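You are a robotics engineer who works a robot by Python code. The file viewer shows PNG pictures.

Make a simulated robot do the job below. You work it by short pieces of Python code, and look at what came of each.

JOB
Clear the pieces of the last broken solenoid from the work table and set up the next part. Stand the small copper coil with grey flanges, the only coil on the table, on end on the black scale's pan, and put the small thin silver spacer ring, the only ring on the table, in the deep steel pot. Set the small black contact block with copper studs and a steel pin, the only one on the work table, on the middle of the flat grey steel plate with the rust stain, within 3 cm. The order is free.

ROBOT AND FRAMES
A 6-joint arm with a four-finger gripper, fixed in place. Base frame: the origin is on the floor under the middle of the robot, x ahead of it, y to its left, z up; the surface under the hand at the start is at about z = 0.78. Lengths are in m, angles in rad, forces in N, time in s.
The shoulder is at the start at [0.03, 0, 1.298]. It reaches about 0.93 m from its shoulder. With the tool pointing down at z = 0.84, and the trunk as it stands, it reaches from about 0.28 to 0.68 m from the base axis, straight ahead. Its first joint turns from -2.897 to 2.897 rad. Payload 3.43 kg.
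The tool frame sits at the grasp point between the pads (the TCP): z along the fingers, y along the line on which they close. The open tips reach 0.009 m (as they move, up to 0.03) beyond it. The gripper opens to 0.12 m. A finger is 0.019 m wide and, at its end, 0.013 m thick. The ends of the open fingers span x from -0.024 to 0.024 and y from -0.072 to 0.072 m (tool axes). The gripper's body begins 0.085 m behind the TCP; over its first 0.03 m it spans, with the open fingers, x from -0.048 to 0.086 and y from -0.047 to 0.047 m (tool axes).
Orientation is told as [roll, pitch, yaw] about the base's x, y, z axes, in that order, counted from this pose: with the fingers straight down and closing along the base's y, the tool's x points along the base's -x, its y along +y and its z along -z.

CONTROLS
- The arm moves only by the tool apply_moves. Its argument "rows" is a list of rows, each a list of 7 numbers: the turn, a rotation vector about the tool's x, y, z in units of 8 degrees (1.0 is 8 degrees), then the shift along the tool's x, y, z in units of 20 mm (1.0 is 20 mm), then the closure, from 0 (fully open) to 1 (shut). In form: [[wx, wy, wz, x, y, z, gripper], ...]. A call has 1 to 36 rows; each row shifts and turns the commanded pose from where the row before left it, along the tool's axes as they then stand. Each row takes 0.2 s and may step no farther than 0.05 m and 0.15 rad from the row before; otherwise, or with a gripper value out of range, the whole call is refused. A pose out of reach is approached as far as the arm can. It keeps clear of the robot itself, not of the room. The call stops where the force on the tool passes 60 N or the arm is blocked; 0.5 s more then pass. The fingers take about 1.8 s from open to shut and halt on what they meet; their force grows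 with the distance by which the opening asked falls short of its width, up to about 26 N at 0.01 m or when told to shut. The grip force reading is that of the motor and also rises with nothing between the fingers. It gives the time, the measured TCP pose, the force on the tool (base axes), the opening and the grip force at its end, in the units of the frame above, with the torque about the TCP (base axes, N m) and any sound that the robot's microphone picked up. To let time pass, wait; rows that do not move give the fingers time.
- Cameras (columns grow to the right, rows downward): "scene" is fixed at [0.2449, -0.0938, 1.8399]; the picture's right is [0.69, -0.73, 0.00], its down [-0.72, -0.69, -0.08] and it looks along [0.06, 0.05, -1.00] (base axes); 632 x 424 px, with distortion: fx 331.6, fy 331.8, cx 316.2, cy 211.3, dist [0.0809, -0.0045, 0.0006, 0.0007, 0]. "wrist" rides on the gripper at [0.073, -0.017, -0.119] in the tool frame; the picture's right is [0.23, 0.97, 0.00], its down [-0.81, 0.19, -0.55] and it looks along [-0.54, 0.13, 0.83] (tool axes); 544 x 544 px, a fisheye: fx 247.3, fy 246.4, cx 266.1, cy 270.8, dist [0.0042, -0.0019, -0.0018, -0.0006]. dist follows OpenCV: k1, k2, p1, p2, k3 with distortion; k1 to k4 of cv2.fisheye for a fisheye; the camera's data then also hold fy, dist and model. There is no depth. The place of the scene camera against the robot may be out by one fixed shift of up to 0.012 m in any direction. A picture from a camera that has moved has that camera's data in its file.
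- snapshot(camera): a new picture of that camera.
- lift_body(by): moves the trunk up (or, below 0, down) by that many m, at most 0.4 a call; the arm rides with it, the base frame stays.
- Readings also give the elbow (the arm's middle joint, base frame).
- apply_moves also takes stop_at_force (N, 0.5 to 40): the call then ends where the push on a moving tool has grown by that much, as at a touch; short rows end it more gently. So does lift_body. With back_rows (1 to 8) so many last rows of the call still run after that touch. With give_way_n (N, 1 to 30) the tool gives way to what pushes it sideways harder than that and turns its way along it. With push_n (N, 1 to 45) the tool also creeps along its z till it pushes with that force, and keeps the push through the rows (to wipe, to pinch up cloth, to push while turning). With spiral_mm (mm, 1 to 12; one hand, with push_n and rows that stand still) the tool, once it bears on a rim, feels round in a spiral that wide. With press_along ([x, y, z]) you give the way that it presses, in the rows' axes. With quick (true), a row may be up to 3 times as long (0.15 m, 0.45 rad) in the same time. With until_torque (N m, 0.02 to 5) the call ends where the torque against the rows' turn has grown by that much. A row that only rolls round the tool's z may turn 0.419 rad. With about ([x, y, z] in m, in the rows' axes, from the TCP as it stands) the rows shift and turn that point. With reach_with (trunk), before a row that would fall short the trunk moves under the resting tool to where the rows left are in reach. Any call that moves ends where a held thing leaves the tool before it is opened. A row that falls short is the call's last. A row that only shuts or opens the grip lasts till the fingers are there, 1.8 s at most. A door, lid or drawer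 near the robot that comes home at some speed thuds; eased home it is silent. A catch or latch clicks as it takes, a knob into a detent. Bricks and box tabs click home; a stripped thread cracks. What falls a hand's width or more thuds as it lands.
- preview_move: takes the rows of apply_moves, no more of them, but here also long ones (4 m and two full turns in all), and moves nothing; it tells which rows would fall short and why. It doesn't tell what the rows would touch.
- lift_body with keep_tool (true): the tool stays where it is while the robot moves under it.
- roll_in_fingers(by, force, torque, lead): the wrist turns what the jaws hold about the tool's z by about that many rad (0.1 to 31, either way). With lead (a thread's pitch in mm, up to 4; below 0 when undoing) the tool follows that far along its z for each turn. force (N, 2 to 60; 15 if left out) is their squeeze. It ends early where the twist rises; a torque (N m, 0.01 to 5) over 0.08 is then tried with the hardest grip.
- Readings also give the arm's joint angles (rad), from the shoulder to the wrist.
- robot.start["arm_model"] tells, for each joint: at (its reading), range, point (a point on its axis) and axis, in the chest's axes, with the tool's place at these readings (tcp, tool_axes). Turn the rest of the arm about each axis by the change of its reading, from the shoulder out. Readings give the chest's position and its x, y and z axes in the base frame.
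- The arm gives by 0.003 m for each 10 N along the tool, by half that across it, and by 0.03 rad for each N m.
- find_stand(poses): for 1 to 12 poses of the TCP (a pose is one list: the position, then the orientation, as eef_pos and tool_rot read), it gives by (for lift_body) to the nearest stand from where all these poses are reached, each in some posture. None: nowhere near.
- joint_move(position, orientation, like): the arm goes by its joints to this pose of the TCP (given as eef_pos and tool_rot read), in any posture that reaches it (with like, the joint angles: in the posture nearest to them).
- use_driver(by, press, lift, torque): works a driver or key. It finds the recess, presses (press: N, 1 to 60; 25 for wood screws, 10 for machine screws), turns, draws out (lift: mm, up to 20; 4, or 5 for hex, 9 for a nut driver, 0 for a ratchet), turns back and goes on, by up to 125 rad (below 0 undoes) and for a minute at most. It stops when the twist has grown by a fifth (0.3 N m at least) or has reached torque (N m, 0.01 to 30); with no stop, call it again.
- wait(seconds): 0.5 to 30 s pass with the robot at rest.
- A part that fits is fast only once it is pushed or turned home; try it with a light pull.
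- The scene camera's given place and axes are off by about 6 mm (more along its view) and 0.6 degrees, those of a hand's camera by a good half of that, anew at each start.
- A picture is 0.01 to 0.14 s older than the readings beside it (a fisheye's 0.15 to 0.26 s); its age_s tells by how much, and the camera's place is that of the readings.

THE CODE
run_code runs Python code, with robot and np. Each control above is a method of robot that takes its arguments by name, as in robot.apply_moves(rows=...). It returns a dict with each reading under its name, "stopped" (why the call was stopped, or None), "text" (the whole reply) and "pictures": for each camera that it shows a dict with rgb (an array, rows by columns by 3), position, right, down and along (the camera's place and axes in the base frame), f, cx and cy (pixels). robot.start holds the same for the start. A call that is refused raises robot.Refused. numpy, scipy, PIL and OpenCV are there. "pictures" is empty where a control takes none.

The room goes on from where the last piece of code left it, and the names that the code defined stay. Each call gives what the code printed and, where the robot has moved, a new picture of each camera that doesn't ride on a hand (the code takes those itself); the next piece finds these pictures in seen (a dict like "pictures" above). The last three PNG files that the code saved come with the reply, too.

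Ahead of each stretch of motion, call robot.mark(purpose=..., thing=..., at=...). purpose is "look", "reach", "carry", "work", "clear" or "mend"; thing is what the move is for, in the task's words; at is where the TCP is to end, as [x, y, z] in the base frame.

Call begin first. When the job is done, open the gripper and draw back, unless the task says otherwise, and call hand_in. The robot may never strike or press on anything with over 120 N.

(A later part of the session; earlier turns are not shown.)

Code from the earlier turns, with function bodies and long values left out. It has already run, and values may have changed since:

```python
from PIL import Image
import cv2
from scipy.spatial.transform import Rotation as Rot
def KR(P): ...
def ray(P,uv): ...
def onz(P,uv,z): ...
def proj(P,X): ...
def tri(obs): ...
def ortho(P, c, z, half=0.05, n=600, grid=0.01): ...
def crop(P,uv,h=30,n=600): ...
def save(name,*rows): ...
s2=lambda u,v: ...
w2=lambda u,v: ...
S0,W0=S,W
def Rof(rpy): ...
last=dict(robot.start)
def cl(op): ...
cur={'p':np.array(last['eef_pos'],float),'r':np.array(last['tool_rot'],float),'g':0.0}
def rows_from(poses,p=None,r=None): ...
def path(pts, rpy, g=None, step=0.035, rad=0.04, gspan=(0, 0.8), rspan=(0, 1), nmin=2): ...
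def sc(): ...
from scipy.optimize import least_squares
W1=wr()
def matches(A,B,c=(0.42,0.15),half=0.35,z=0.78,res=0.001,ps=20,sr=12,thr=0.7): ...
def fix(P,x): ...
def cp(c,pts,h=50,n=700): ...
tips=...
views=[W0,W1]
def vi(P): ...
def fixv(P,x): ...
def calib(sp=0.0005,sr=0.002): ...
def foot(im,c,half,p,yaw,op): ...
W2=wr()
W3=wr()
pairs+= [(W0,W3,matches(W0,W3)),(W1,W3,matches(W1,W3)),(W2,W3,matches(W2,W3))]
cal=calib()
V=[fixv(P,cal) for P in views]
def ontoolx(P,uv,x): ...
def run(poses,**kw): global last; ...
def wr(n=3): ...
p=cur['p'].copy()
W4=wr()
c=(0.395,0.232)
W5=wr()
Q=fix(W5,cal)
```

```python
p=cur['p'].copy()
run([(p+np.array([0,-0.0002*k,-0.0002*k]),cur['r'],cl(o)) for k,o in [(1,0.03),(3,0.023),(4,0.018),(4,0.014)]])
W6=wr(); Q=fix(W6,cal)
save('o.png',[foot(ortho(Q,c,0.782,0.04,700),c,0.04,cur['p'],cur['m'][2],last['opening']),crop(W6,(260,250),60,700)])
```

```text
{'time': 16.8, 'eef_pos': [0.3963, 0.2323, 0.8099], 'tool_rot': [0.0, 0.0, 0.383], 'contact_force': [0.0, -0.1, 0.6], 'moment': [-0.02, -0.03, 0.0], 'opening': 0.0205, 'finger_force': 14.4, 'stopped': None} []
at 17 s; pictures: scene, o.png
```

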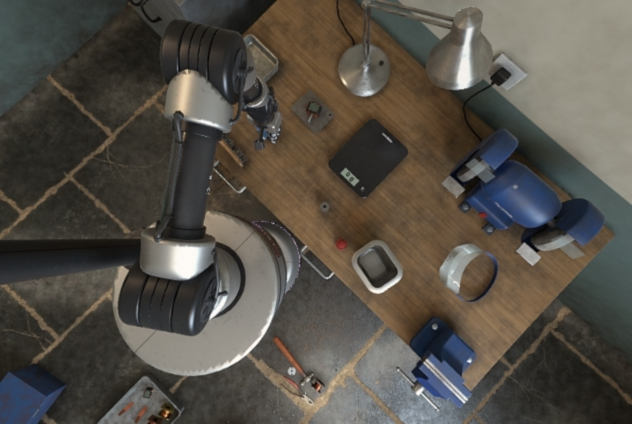

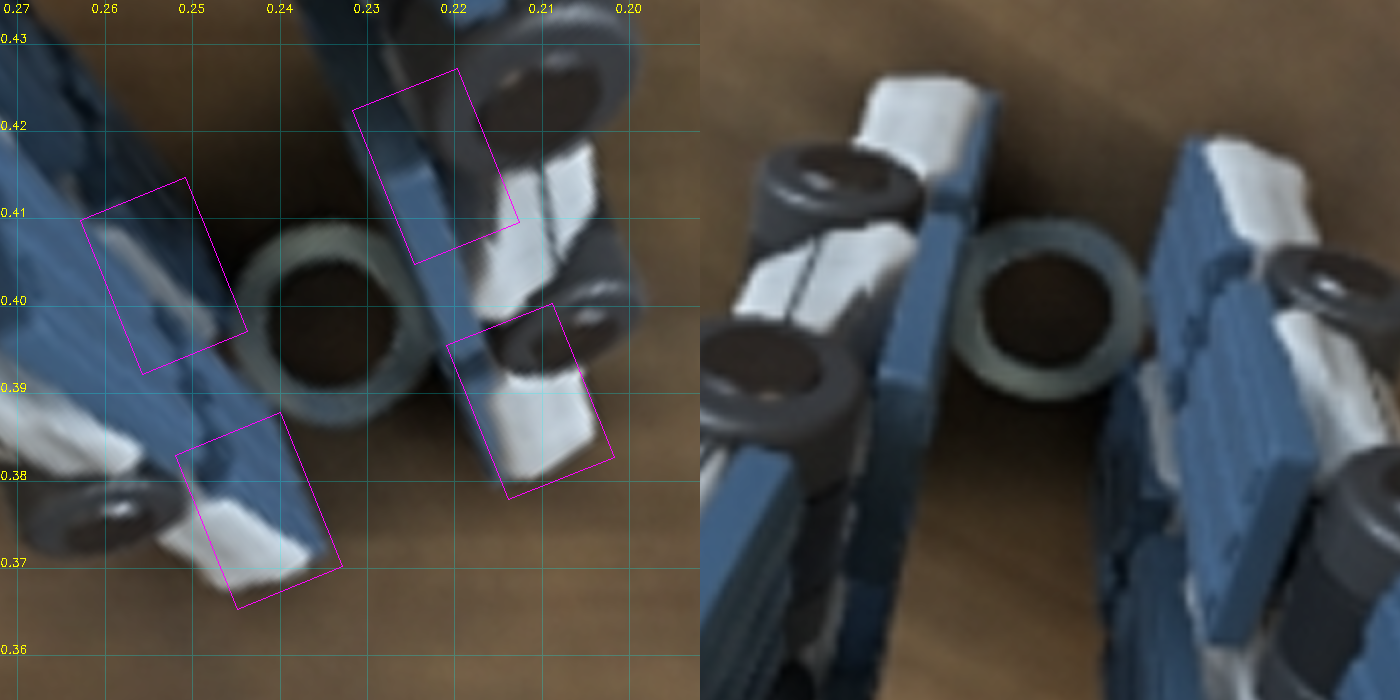

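```python
Ss=[sc() for _ in range(6)]; S1=dict(Ss[0]); S1['rgb']=np.mean([s['rgb'] for s in Ss],axis=0).astype(np.uint8)
kn=[((0.3955,0.2328,0.782),s2(505,474)),((0.294,0.1675,0.804),s2(464,646)),((0.344,-0.057,0.812),s2(773,832)),((0.5766,0.1385,0.785),s2(800,374)),((0.471,-0.049,0.797),s2(898,685))]
def fs(P,x):
    Q=dict(P); D=Rot.from_rotvec(x[3:]).as_matrix(); Q['position']=P['position']+x[:3]
    for k in('right','down','along'): Q[k]=D@P[k]
    return Q
o=least_squares(lambda x:np.r_[(proj(fs(S0,x),[k[0] for k in kn])-np.array([k[1] for k in kn])).ravel()/0.4,x[:3]/0.008,x[3:]/0.008],np.zeros(6),x_scale=0.001)
print(o.x,o.fun); sx=o.x; SC=fs(S1,sx)
im=ortho(SC,(0.32,-0.27),0.78,0.12,800,0.02)
save('o.png',[np.clip(255*(im/255.)**0.7,0,255).astype(np.uint8),ortho(SC,(0.32,-0.27),0.88,0.12,800,0.02)])
save('c.png',[ortho(V[0],(0.34,-0.2),0.78,0.15,800,0.02)])
```

```text
[ 0.0043 -0.0063  0.0088 -0.0068 -0.006   0.0044] [-0.1747  0.0386 -0.6934  0.3588 -0.0765  0.1495  0.2665  0.299   0.839
 -0.8328  0.5338 -0.7852  1.0974 -0.8448 -0.7457  0.5477]
at 17 s; pictures: o.png, c.png
```

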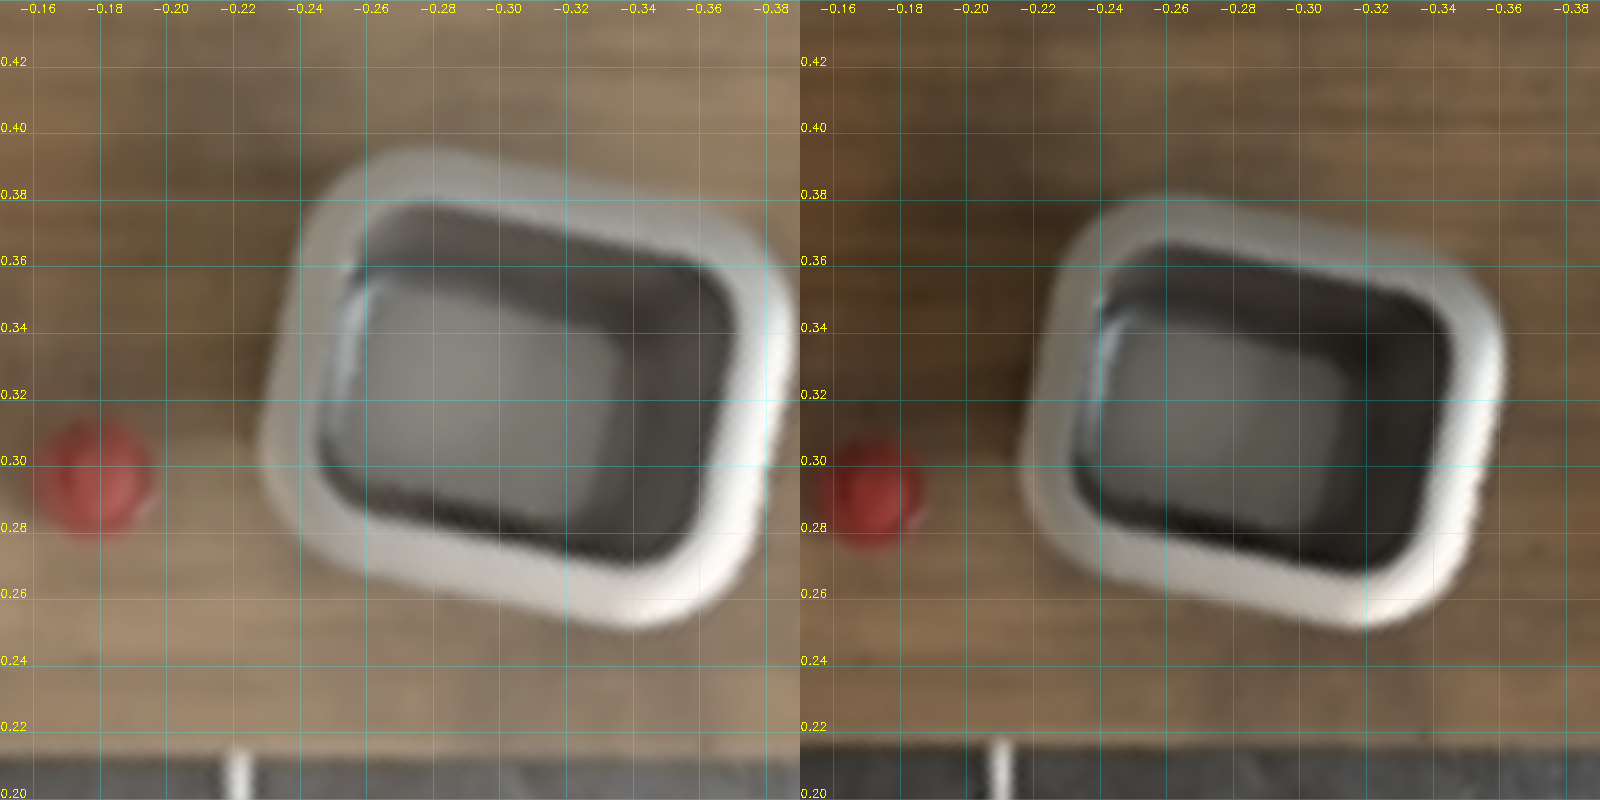

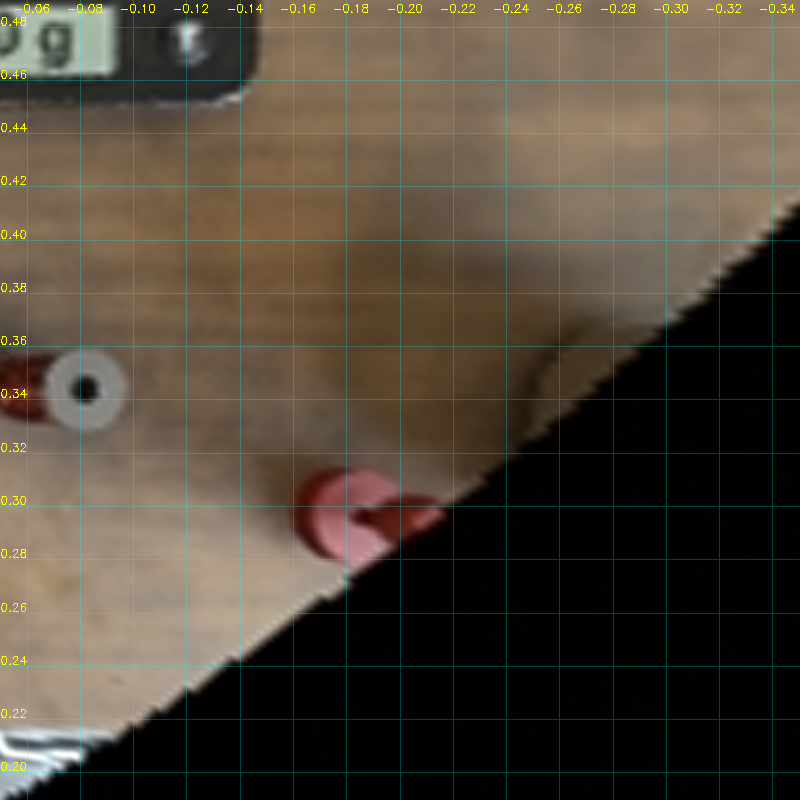

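```python
robot.mark(purpose='carry',thing='small thin silver spacer ring',at=[0.318,-0.291,0.825])
p=cur['p'].copy()
ps=path([(p[0],p[1],0.87),(0.35,-0.09,0.975),(0.318,-0.29,0.975)],(0,0,-0.21),step=0.035,rad=0.05,rspan=(0.1,0.95))
print(len(ps),robot.preview_move(rows=rows_from(ps))['text'])
run(ps)
W7=wr(); Q=fix(W7,cal)
Image.fromarray(W7['rgb']).resize((1088,1088),Image.LANCZOS).save('w.png')
save('o.png',[ortho(Q,(0.32,-0.29),0.88,0.1,800,0.02),ortho(SC,(0.32,-0.29),0.88,0.1,800,0.02)])
```

```text
19 every row is in reach
{'time': 21.3, 'eef_pos': [0.3182, -0.2907, 0.9749], 'tool_rot': [-0.003, 0.001, -0.214], 'contact_force': [-0.4, -0.1, 0.4], 'moment': [0.0, -0.01, 0.0], 'opening': 0.0205, 'finger_force': 14.5, 'stopped': None} []
at 21 s; pictures: scene, w.png, o.png
```

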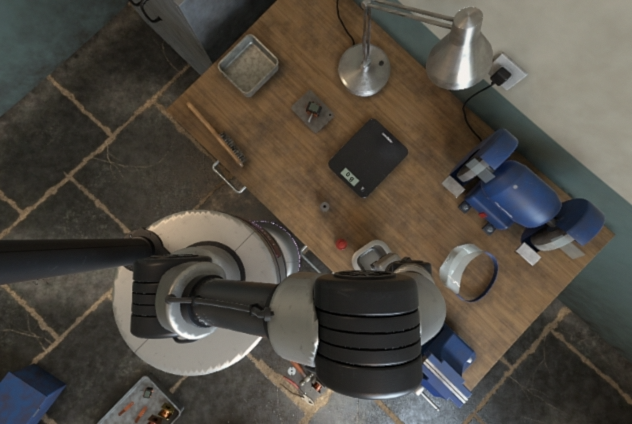

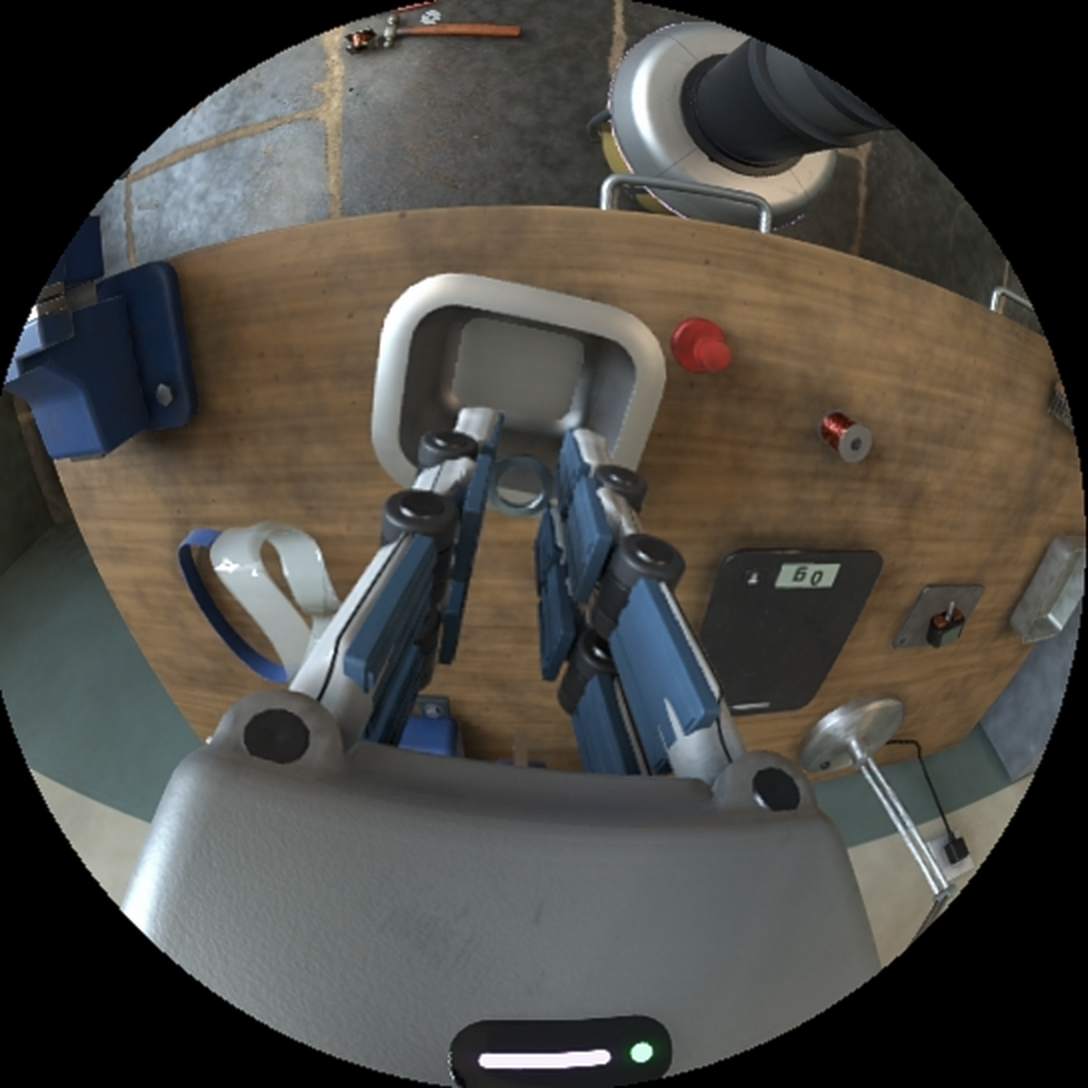

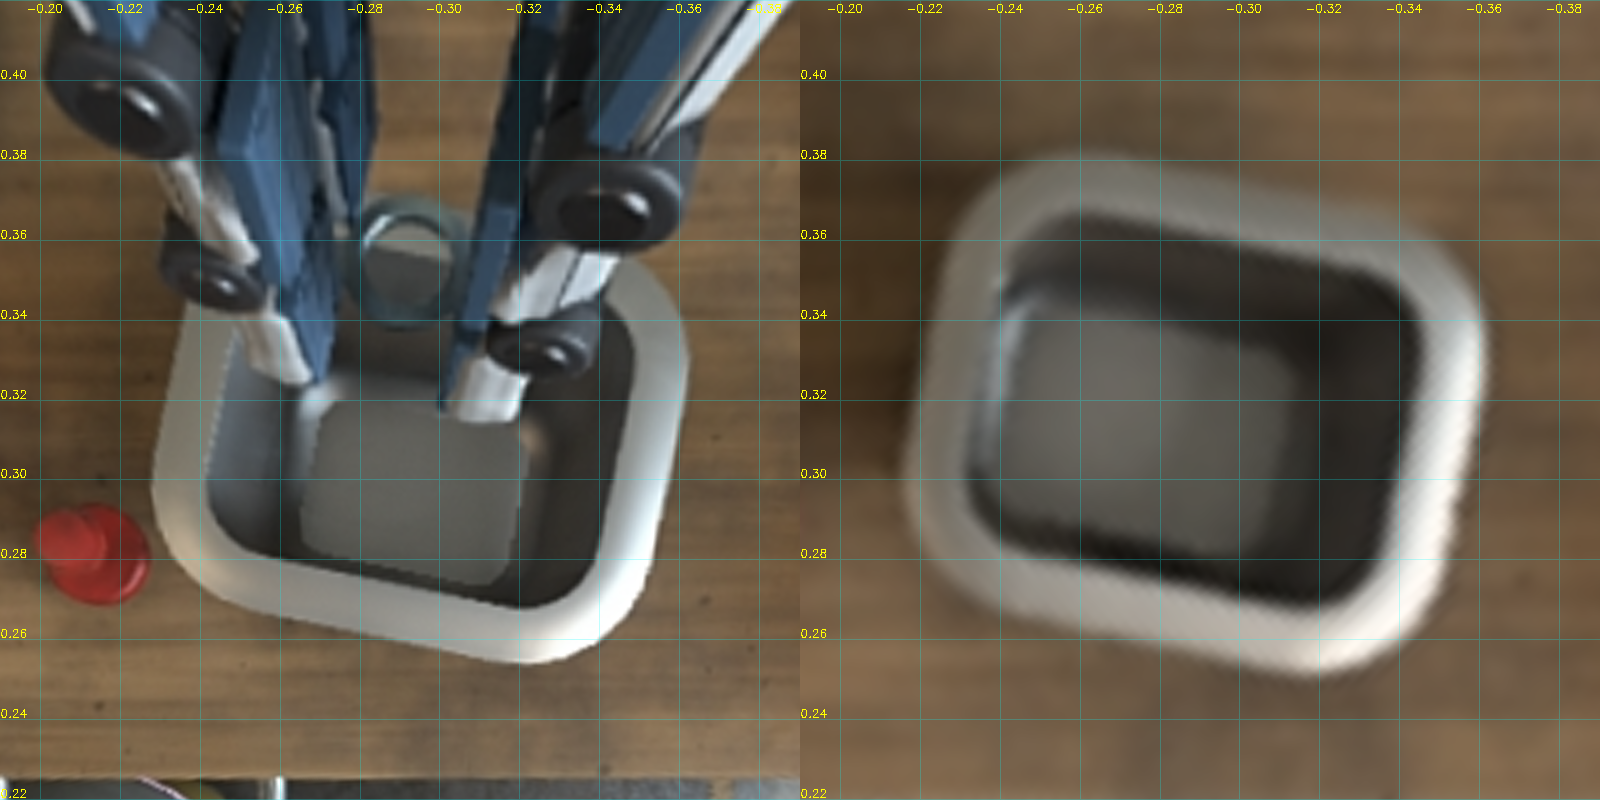

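```python
r=run(path([(0.318,-0.2935,0.92),(0.318,-0.2935,0.828)],(0,0,-0.21),step=0.03,rad=0.02))
if r['stopped'] is None:
    run([((0.318,-0.2935,z),(0,0,-0.21),cur['g']) for z in(0.824,0.820,0.817,0.8145)],stop_at_force=2.5)
W8=wr(); Image.fromarray(W8['rgb']).resize((1088,1088),Image.LANCZOS).save('w.png')
views+= [W4,W7]; pairs+=[(W0,W4,matches(W0,W4)),(W0,W7,matches(W0,W7,c=(0.42,0))),(W1,W7,matches(W1,W7,c=(0.42,0)))]
cal=calib(); V=[fixv(P,cal) for P in views]
print('coil',tri([(V[0],w2(196,212)),(V[1],w2(84,321)),(V[5],w2(855.5,444))]))
print('disp',tri([(V[0],w2(203,334)),(V[1],w2(88,506)),(V[5],w2(808,576))]))
save('o.png',[ortho(V[k],(0.344,-0.057),0.812,0.04,500) for k in(0,1,5)],[ortho(P,(0.55,-0.05),0.797,0.13,500,0.02) for P in(V[0],SC,V[5])])
```

```text
{'time': 23.0, 'eef_pos': [0.3175, -0.2913, 0.8276], 'tool_rot': [-0.003, -0.001, -0.212], 'contact_force': [-0.2, 0.3, -0.1], 'moment': [-0.03, -0.04, -0.01], 'opening': 0.0205, 'finger_force': 14.4, 'stopped': None} []
{'time': 24.3, 'eef_pos': [0.3184, -0.2942, 0.8139], 'tool_rot': [-0.003, -0.001, -0.212], 'contact_force': [-0.9, 0.4, -0.1], 'moment': [0.03, 0.03, -0.03], 'opening': 0.0205, 'finger_force': 14.1, 'stopped': None} []
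pair 81 0.13184463500816312
pair 47 0.1334589135403852
pair 63 0.22500418529779187
pair 63 0.1030358483857241
pair 28 0.11030473877035596
pair 5 0.32284852379474427
pair 90 0.0990963696003988
pair 211 0.17402842989243383
pair 71 0.08552939799469361
tip [ 1.4  0.2  0.8 -0.1  1.5  0.   1.3  0.3]
tip [ 0.5  0.5  0.3  0.3  0.   0.3 -0.1 -0.1]
tip [-0.2 -0.1 -0.5 -0.3 -0.1 -0.3 -0.7  1.7]
tip [-0.6 -0.  -0.7 -0.3 -0.8  0.  -0.7  0.2]
[-0.0017  0.0046  0.0025 -0.0048 -0.0016 -0.0003  0.7789  0.0231  0.0049
  0.0087  0.0247] 
 [0.0003 0.0002 0.001  0.0009 0.001  0.0012 0.0011 0.0002 0.0002 0.0009
 0.001 ] 
 [[-0.0003  0.0014  0.      0.0011 -0.0006 -0.0018]
 [ 0.     -0.0004  0.0019  0.0008  0.0006  0.0022]
 [ 0.0003 -0.0003  0.0001 -0.0007  0.0008  0.0008]
 [ 0.0002 -0.0004 -0.0011 -0.0016 -0.0008  0.0001]
 [-0.0001 -0.001  -0.0009 -0.0016  0.0013 -0.0004]
 [-0.0001  0.0007 -0.0001  0.0007 -0.0023 -0.0004]]
coil (array([ 0.3448, -0.0586,  0.8115]), [0.0004981887350171559, 0.00021299322579650985, 0.00036355185772935525])
disp (array([ 0.4718, -0.0495,  0.7971]), [0.0001736348906128032, 0.00023637556626053302, 0.0003960306618762782])
at 24 s; pictures: scene, w.png, o.png
```

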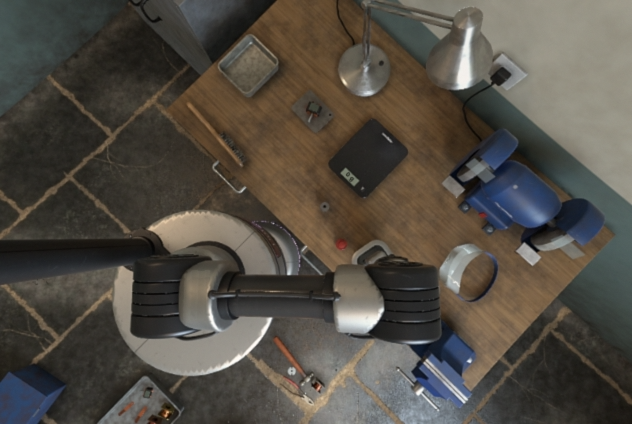

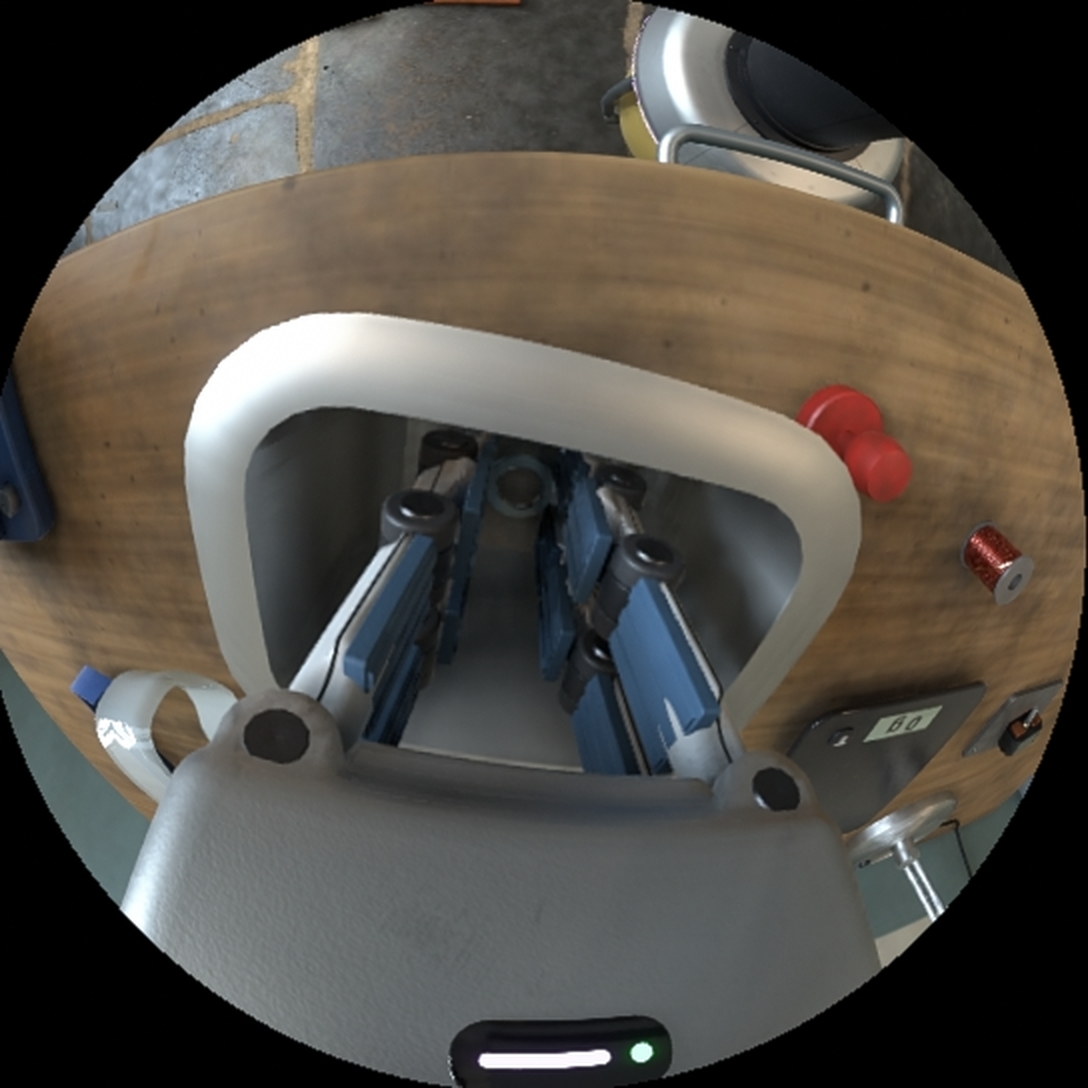

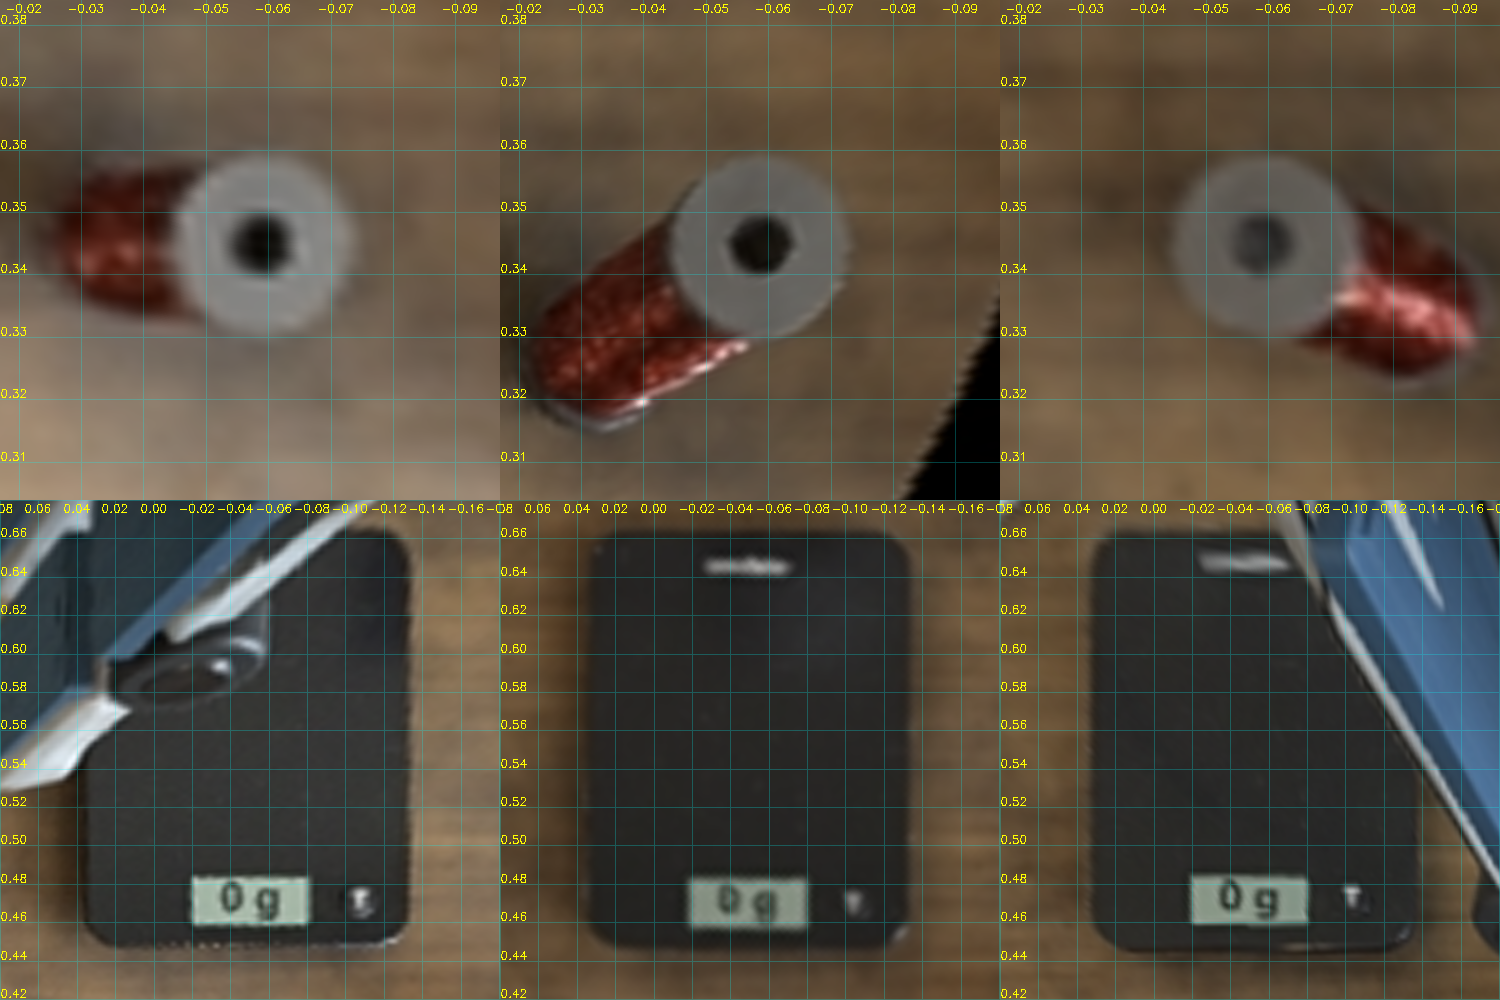

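```python
p=cur['p'].copy()
robot.mark(purpose='clear',thing='small thin silver spacer ring',at=[p[0],p[1],0.905])
run([(p,cur['r'],cl(0.036))]+[((p[0],p[1],z),cur['r'],cl(0.036)) for z in(0.823,0.842,0.866,0.889,0.905)])
W9=wr(1)
robot.mark(purpose='reach',thing='small copper coil with grey flanges',at=[0.3446,-0.0588,0.818])
run(path([(p[0]+0.002,p[1]+0.015,0.935),(0.3446,-0.0588,0.925),(0.3446,-0.0588,0.866)],(0,0,-0.15),cl(0.054),step=0.035,rad=0.045))
W10=wr(); Q=fix(W10,cal)
save('w.png',[cv2.resize(W9['rgb'],(900,900),interpolation=cv2.INTER_CUBIC),cv2.resize(W10['rgb'],(900,900),interpolation=cv2.INTER_CUBIC)])
c=(0.345,-0.059); save('o.png',[foot(ortho(Q,c,0.8125,0.05,800),c,0.05,cur['p'],cur['m'][2],last['opening'])])
```

```text
{'time': 26.3, 'eef_pos': [0.3169, -0.2937, 0.9058], 'tool_rot': [-0.001, 0.003, -0.212], 'contact_force': [1.3, -0.4, 0.1], 'moment': [0.05, 0.01, -0.01], 'opening': 0.0358, 'finger_force': 0.1, 'stopped': None} []
{'time': 28.7, 'eef_pos': [0.347, -0.0571, 0.8651], 'tool_rot': [-0.002, -0.004, -0.149], 'contact_force': [0.1, -0.8, 0.5], 'moment': [0.0, -0.01, 0.0], 'opening': 0.0543, 'finger_force': 0.2, 'stopped': None} []
at 29 s; pictures: scene, w.png, o.png
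```

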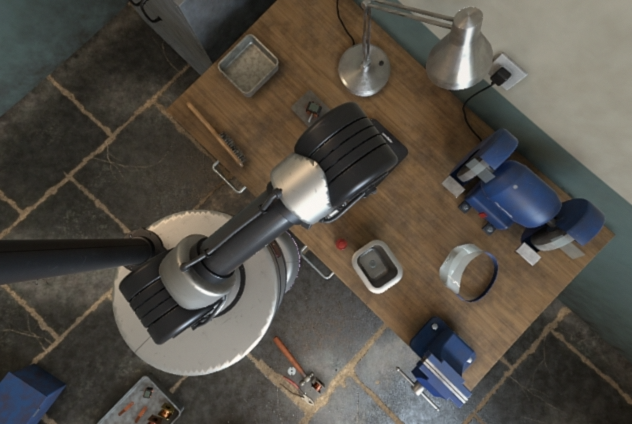

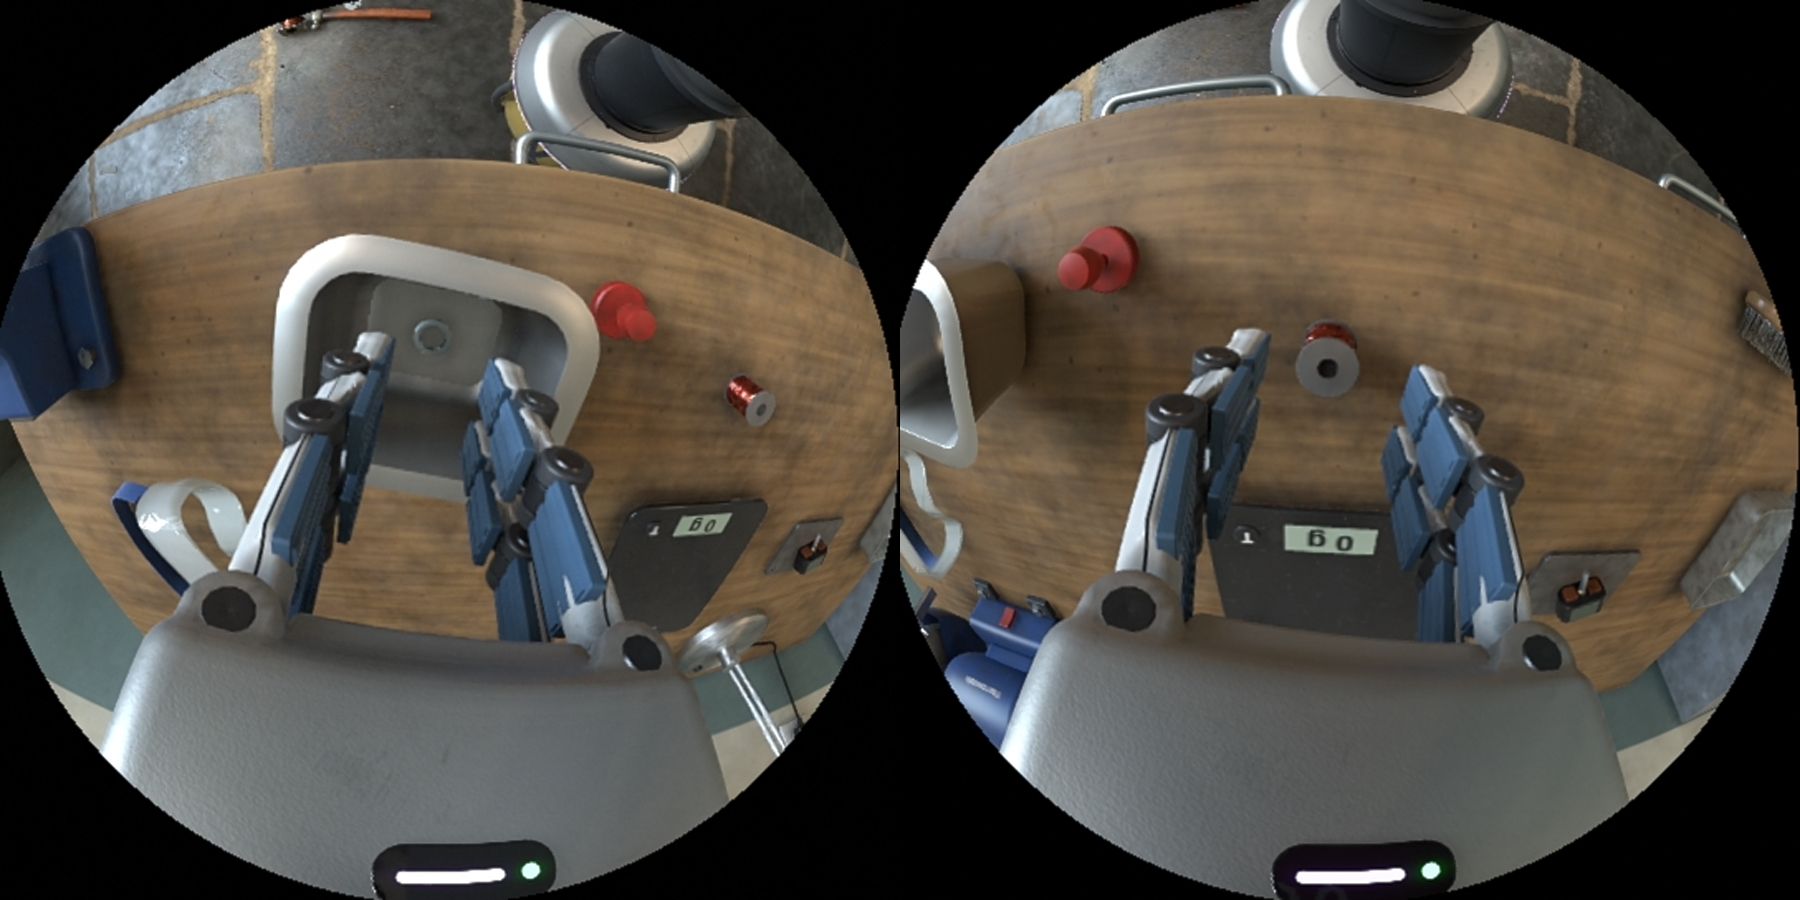

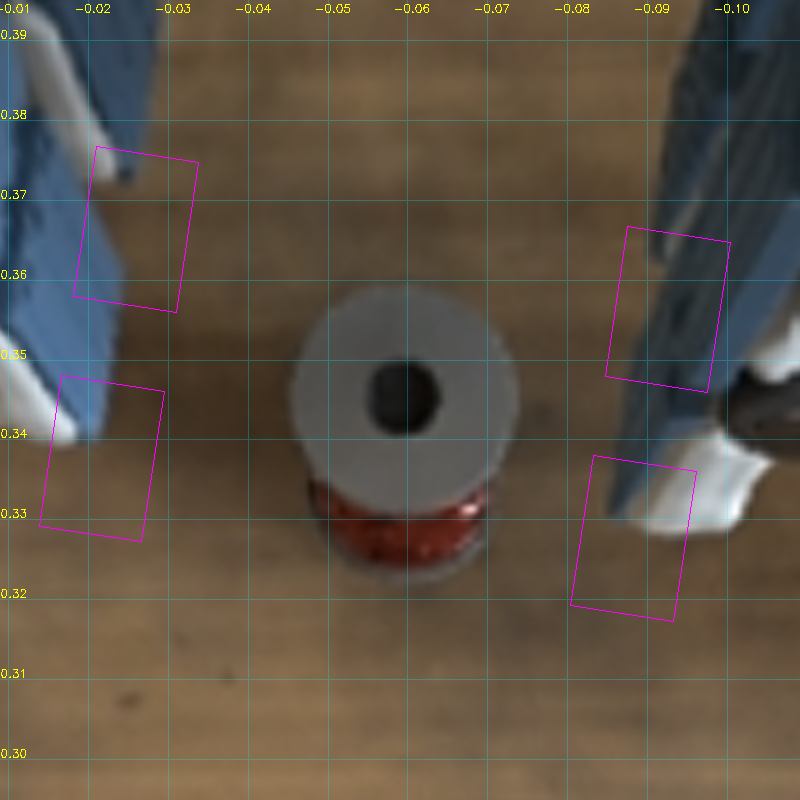

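```python
ps=path([(0.345,-0.0594,0.845),(0.345,-0.0594,0.819)],(0,0.002,-0.15),cl(0.048),step=0.018,rad=0.012)
ps+=[(ps[-1][0],ps[-1][1],cl(0.020))]
run(ps)
W11=wr(); Q=fix(W11,cal)
save('o.png',[foot(ortho(Q,c,0.8125,0.05,700),c,0.05,cur['p'],cur['m'][2],last['opening']),crop(W11,(260,260),70,700)])
print(onz(SC,(427,68),1.10),onz(SC,(452,89),1.10),onz(SC,(436,84),1.10))
```

```text
{'time': 30.6, 'eef_pos': [0.3429, -0.0629, 0.8187], 'tool_rot': [-0.002, -0.003, -0.149], 'contact_force': [-0.6, -0.2, -0.2], 'moment': [0.04, -0.01, -0.01], 'opening': 0.0276, 'finger_force': 17.9, 'stopped': None} []
[ 0.7112 -0.0198  1.1   ] [ 0.7139 -0.0946  1.1   ] [ 0.698  -0.0603  1.1   ]
at 31 s; pictures: scene, o.png
```

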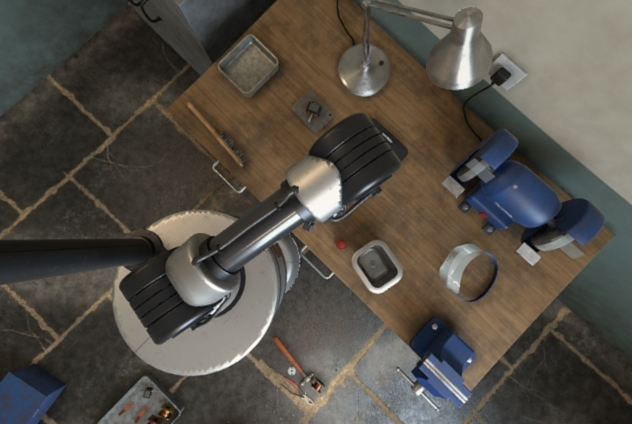

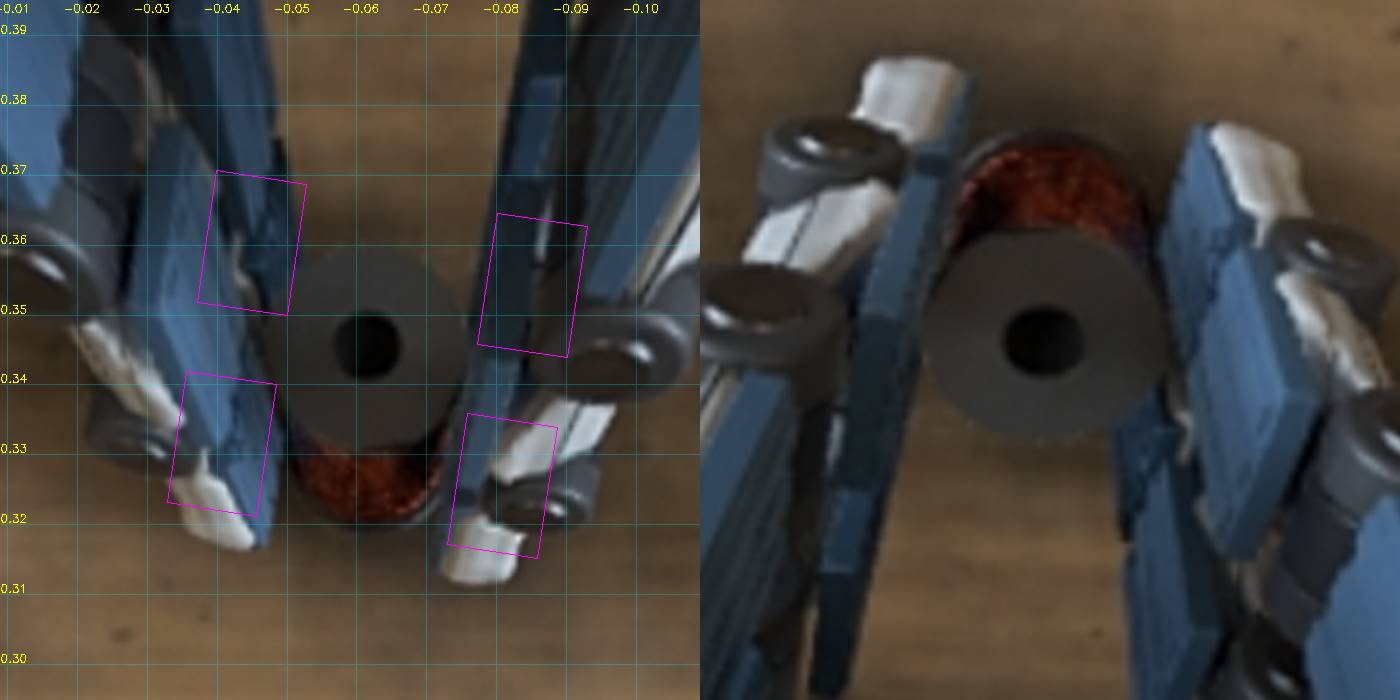

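```python
robot.mark(purpose='carry',thing='small copper coil with grey flanges',at=[0.556,-0.05,0.837])
p=cur['p'].copy(); rr=(0,0.002,-0.15)
ps=path([(p[0],p[1],0.882),(0.556,-0.05,0.882),(0.556,-0.05,0.848)],rr,step=0.032,rad=0.035)
print(robot.preview_move(rows=rows_from(ps))['text'])
r=run(ps)
if r['stopped'] is None and r['opening']>0.024:
    q=cur['p'].copy()
    r=run([((q[0],q[1],z),rr,cur['g']) for z in np.arange(0.845,0.830,-0.002)],stop_at_force=2)
W12=wr(); Image.fromarray(W12['rgb']).resize((1088,1088),Image.LANCZOS).save('w.png')
```

```text
every row is in reach
{'time': 33.2, 'eef_pos': [0.5579, -0.0484, 0.8468], 'tool_rot': [-0.002, -0.003, -0.149], 'contact_force': [0.1, -0.4, -1.3], 'moment': [-0.02, 0.0, -0.02], 'opening': 0.0276, 'finger_force': 16.8, 'stopped': None} []
{'time': 35.3, 'eef_pos': [0.5576, -0.0481, 0.8371], 'tool_rot': [-0.002, -0.003, -0.149], 'contact_force': [-0.2, -0.1, 0.6], 'moment': [-0.03, 0.06, 0.0], 'opening': 0.0276, 'finger_force': 16.8, 'stopped': "stopped in row 8: the force on the tool changed by as much as was asked; the commanded pose now lies on the row's line, as far along as the tool got"} []
at 35 s; pictures: scene, w.png
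```

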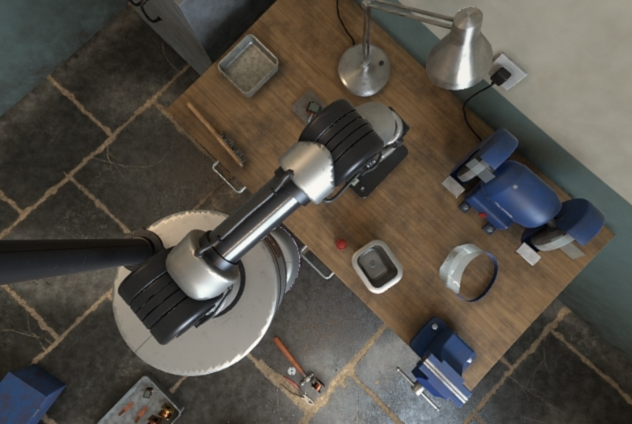

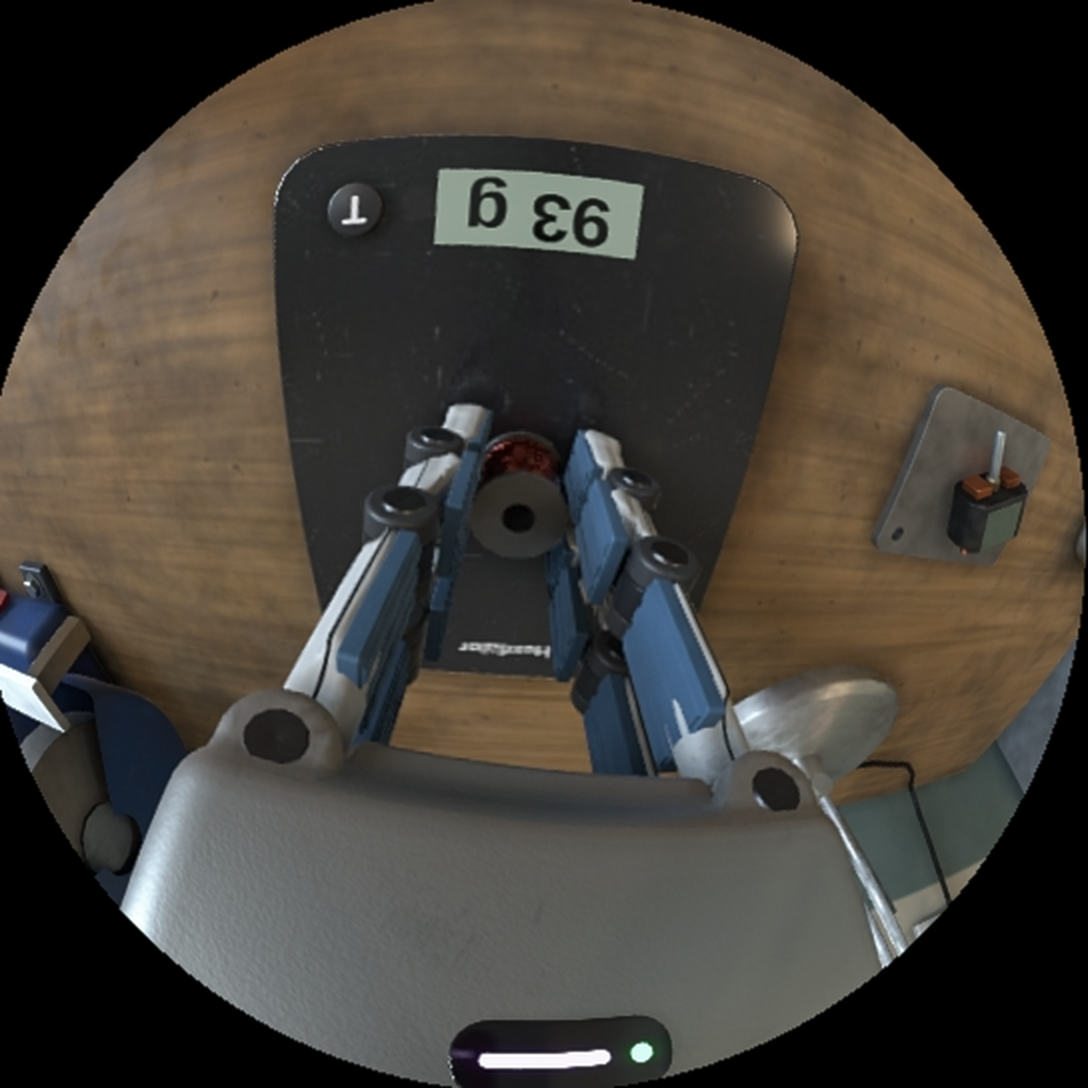

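```python
p=cur['p'].copy()
robot.mark(purpose='clear',thing='small copper coil with grey flanges',at=[0.48,-0.048,0.99])
g0=cl(0.052); cur['g']=g0
ps=[(p,cur['r'],g0)]+path([(p[0],p[1],0.915),(0.48,-0.048,0.99)],cur['r'],0.0,gspan=(0.3,1.0),step=0.03,rad=0.03)
run(ps)
W13=wr(); Q=fix(W13,cal); Image.fromarray(W13['rgb']).resize((1088,1088),Image.LANCZOS).save('w.png')
S2=sc()
save('o.png',[ortho(Q,(0.547,0.187),0.785,0.08,600),ortho(Q,(0.556,-0.05),0.798,0.12,600,0.02),ortho(fs(S2,sx),(0.32,-0.27),0.78,0.12,600,0.02)])
save('s.png',[S0['rgb'],S2['rgb']])
```

```text
{'time': 38.1, 'eef_pos': [0.4799, -0.0508, 0.9905], 'tool_rot': [-0.002, -0.003, -0.149], 'contact_force': [-0.8, -0.7, -0.6], 'moment': [0.01, 0.06, 0.0], 'opening': 0.1199, 'finger_force': 0.0, 'stopped': None} []
at 38 s; pictures: scene, w.png, o.png, s.png
```

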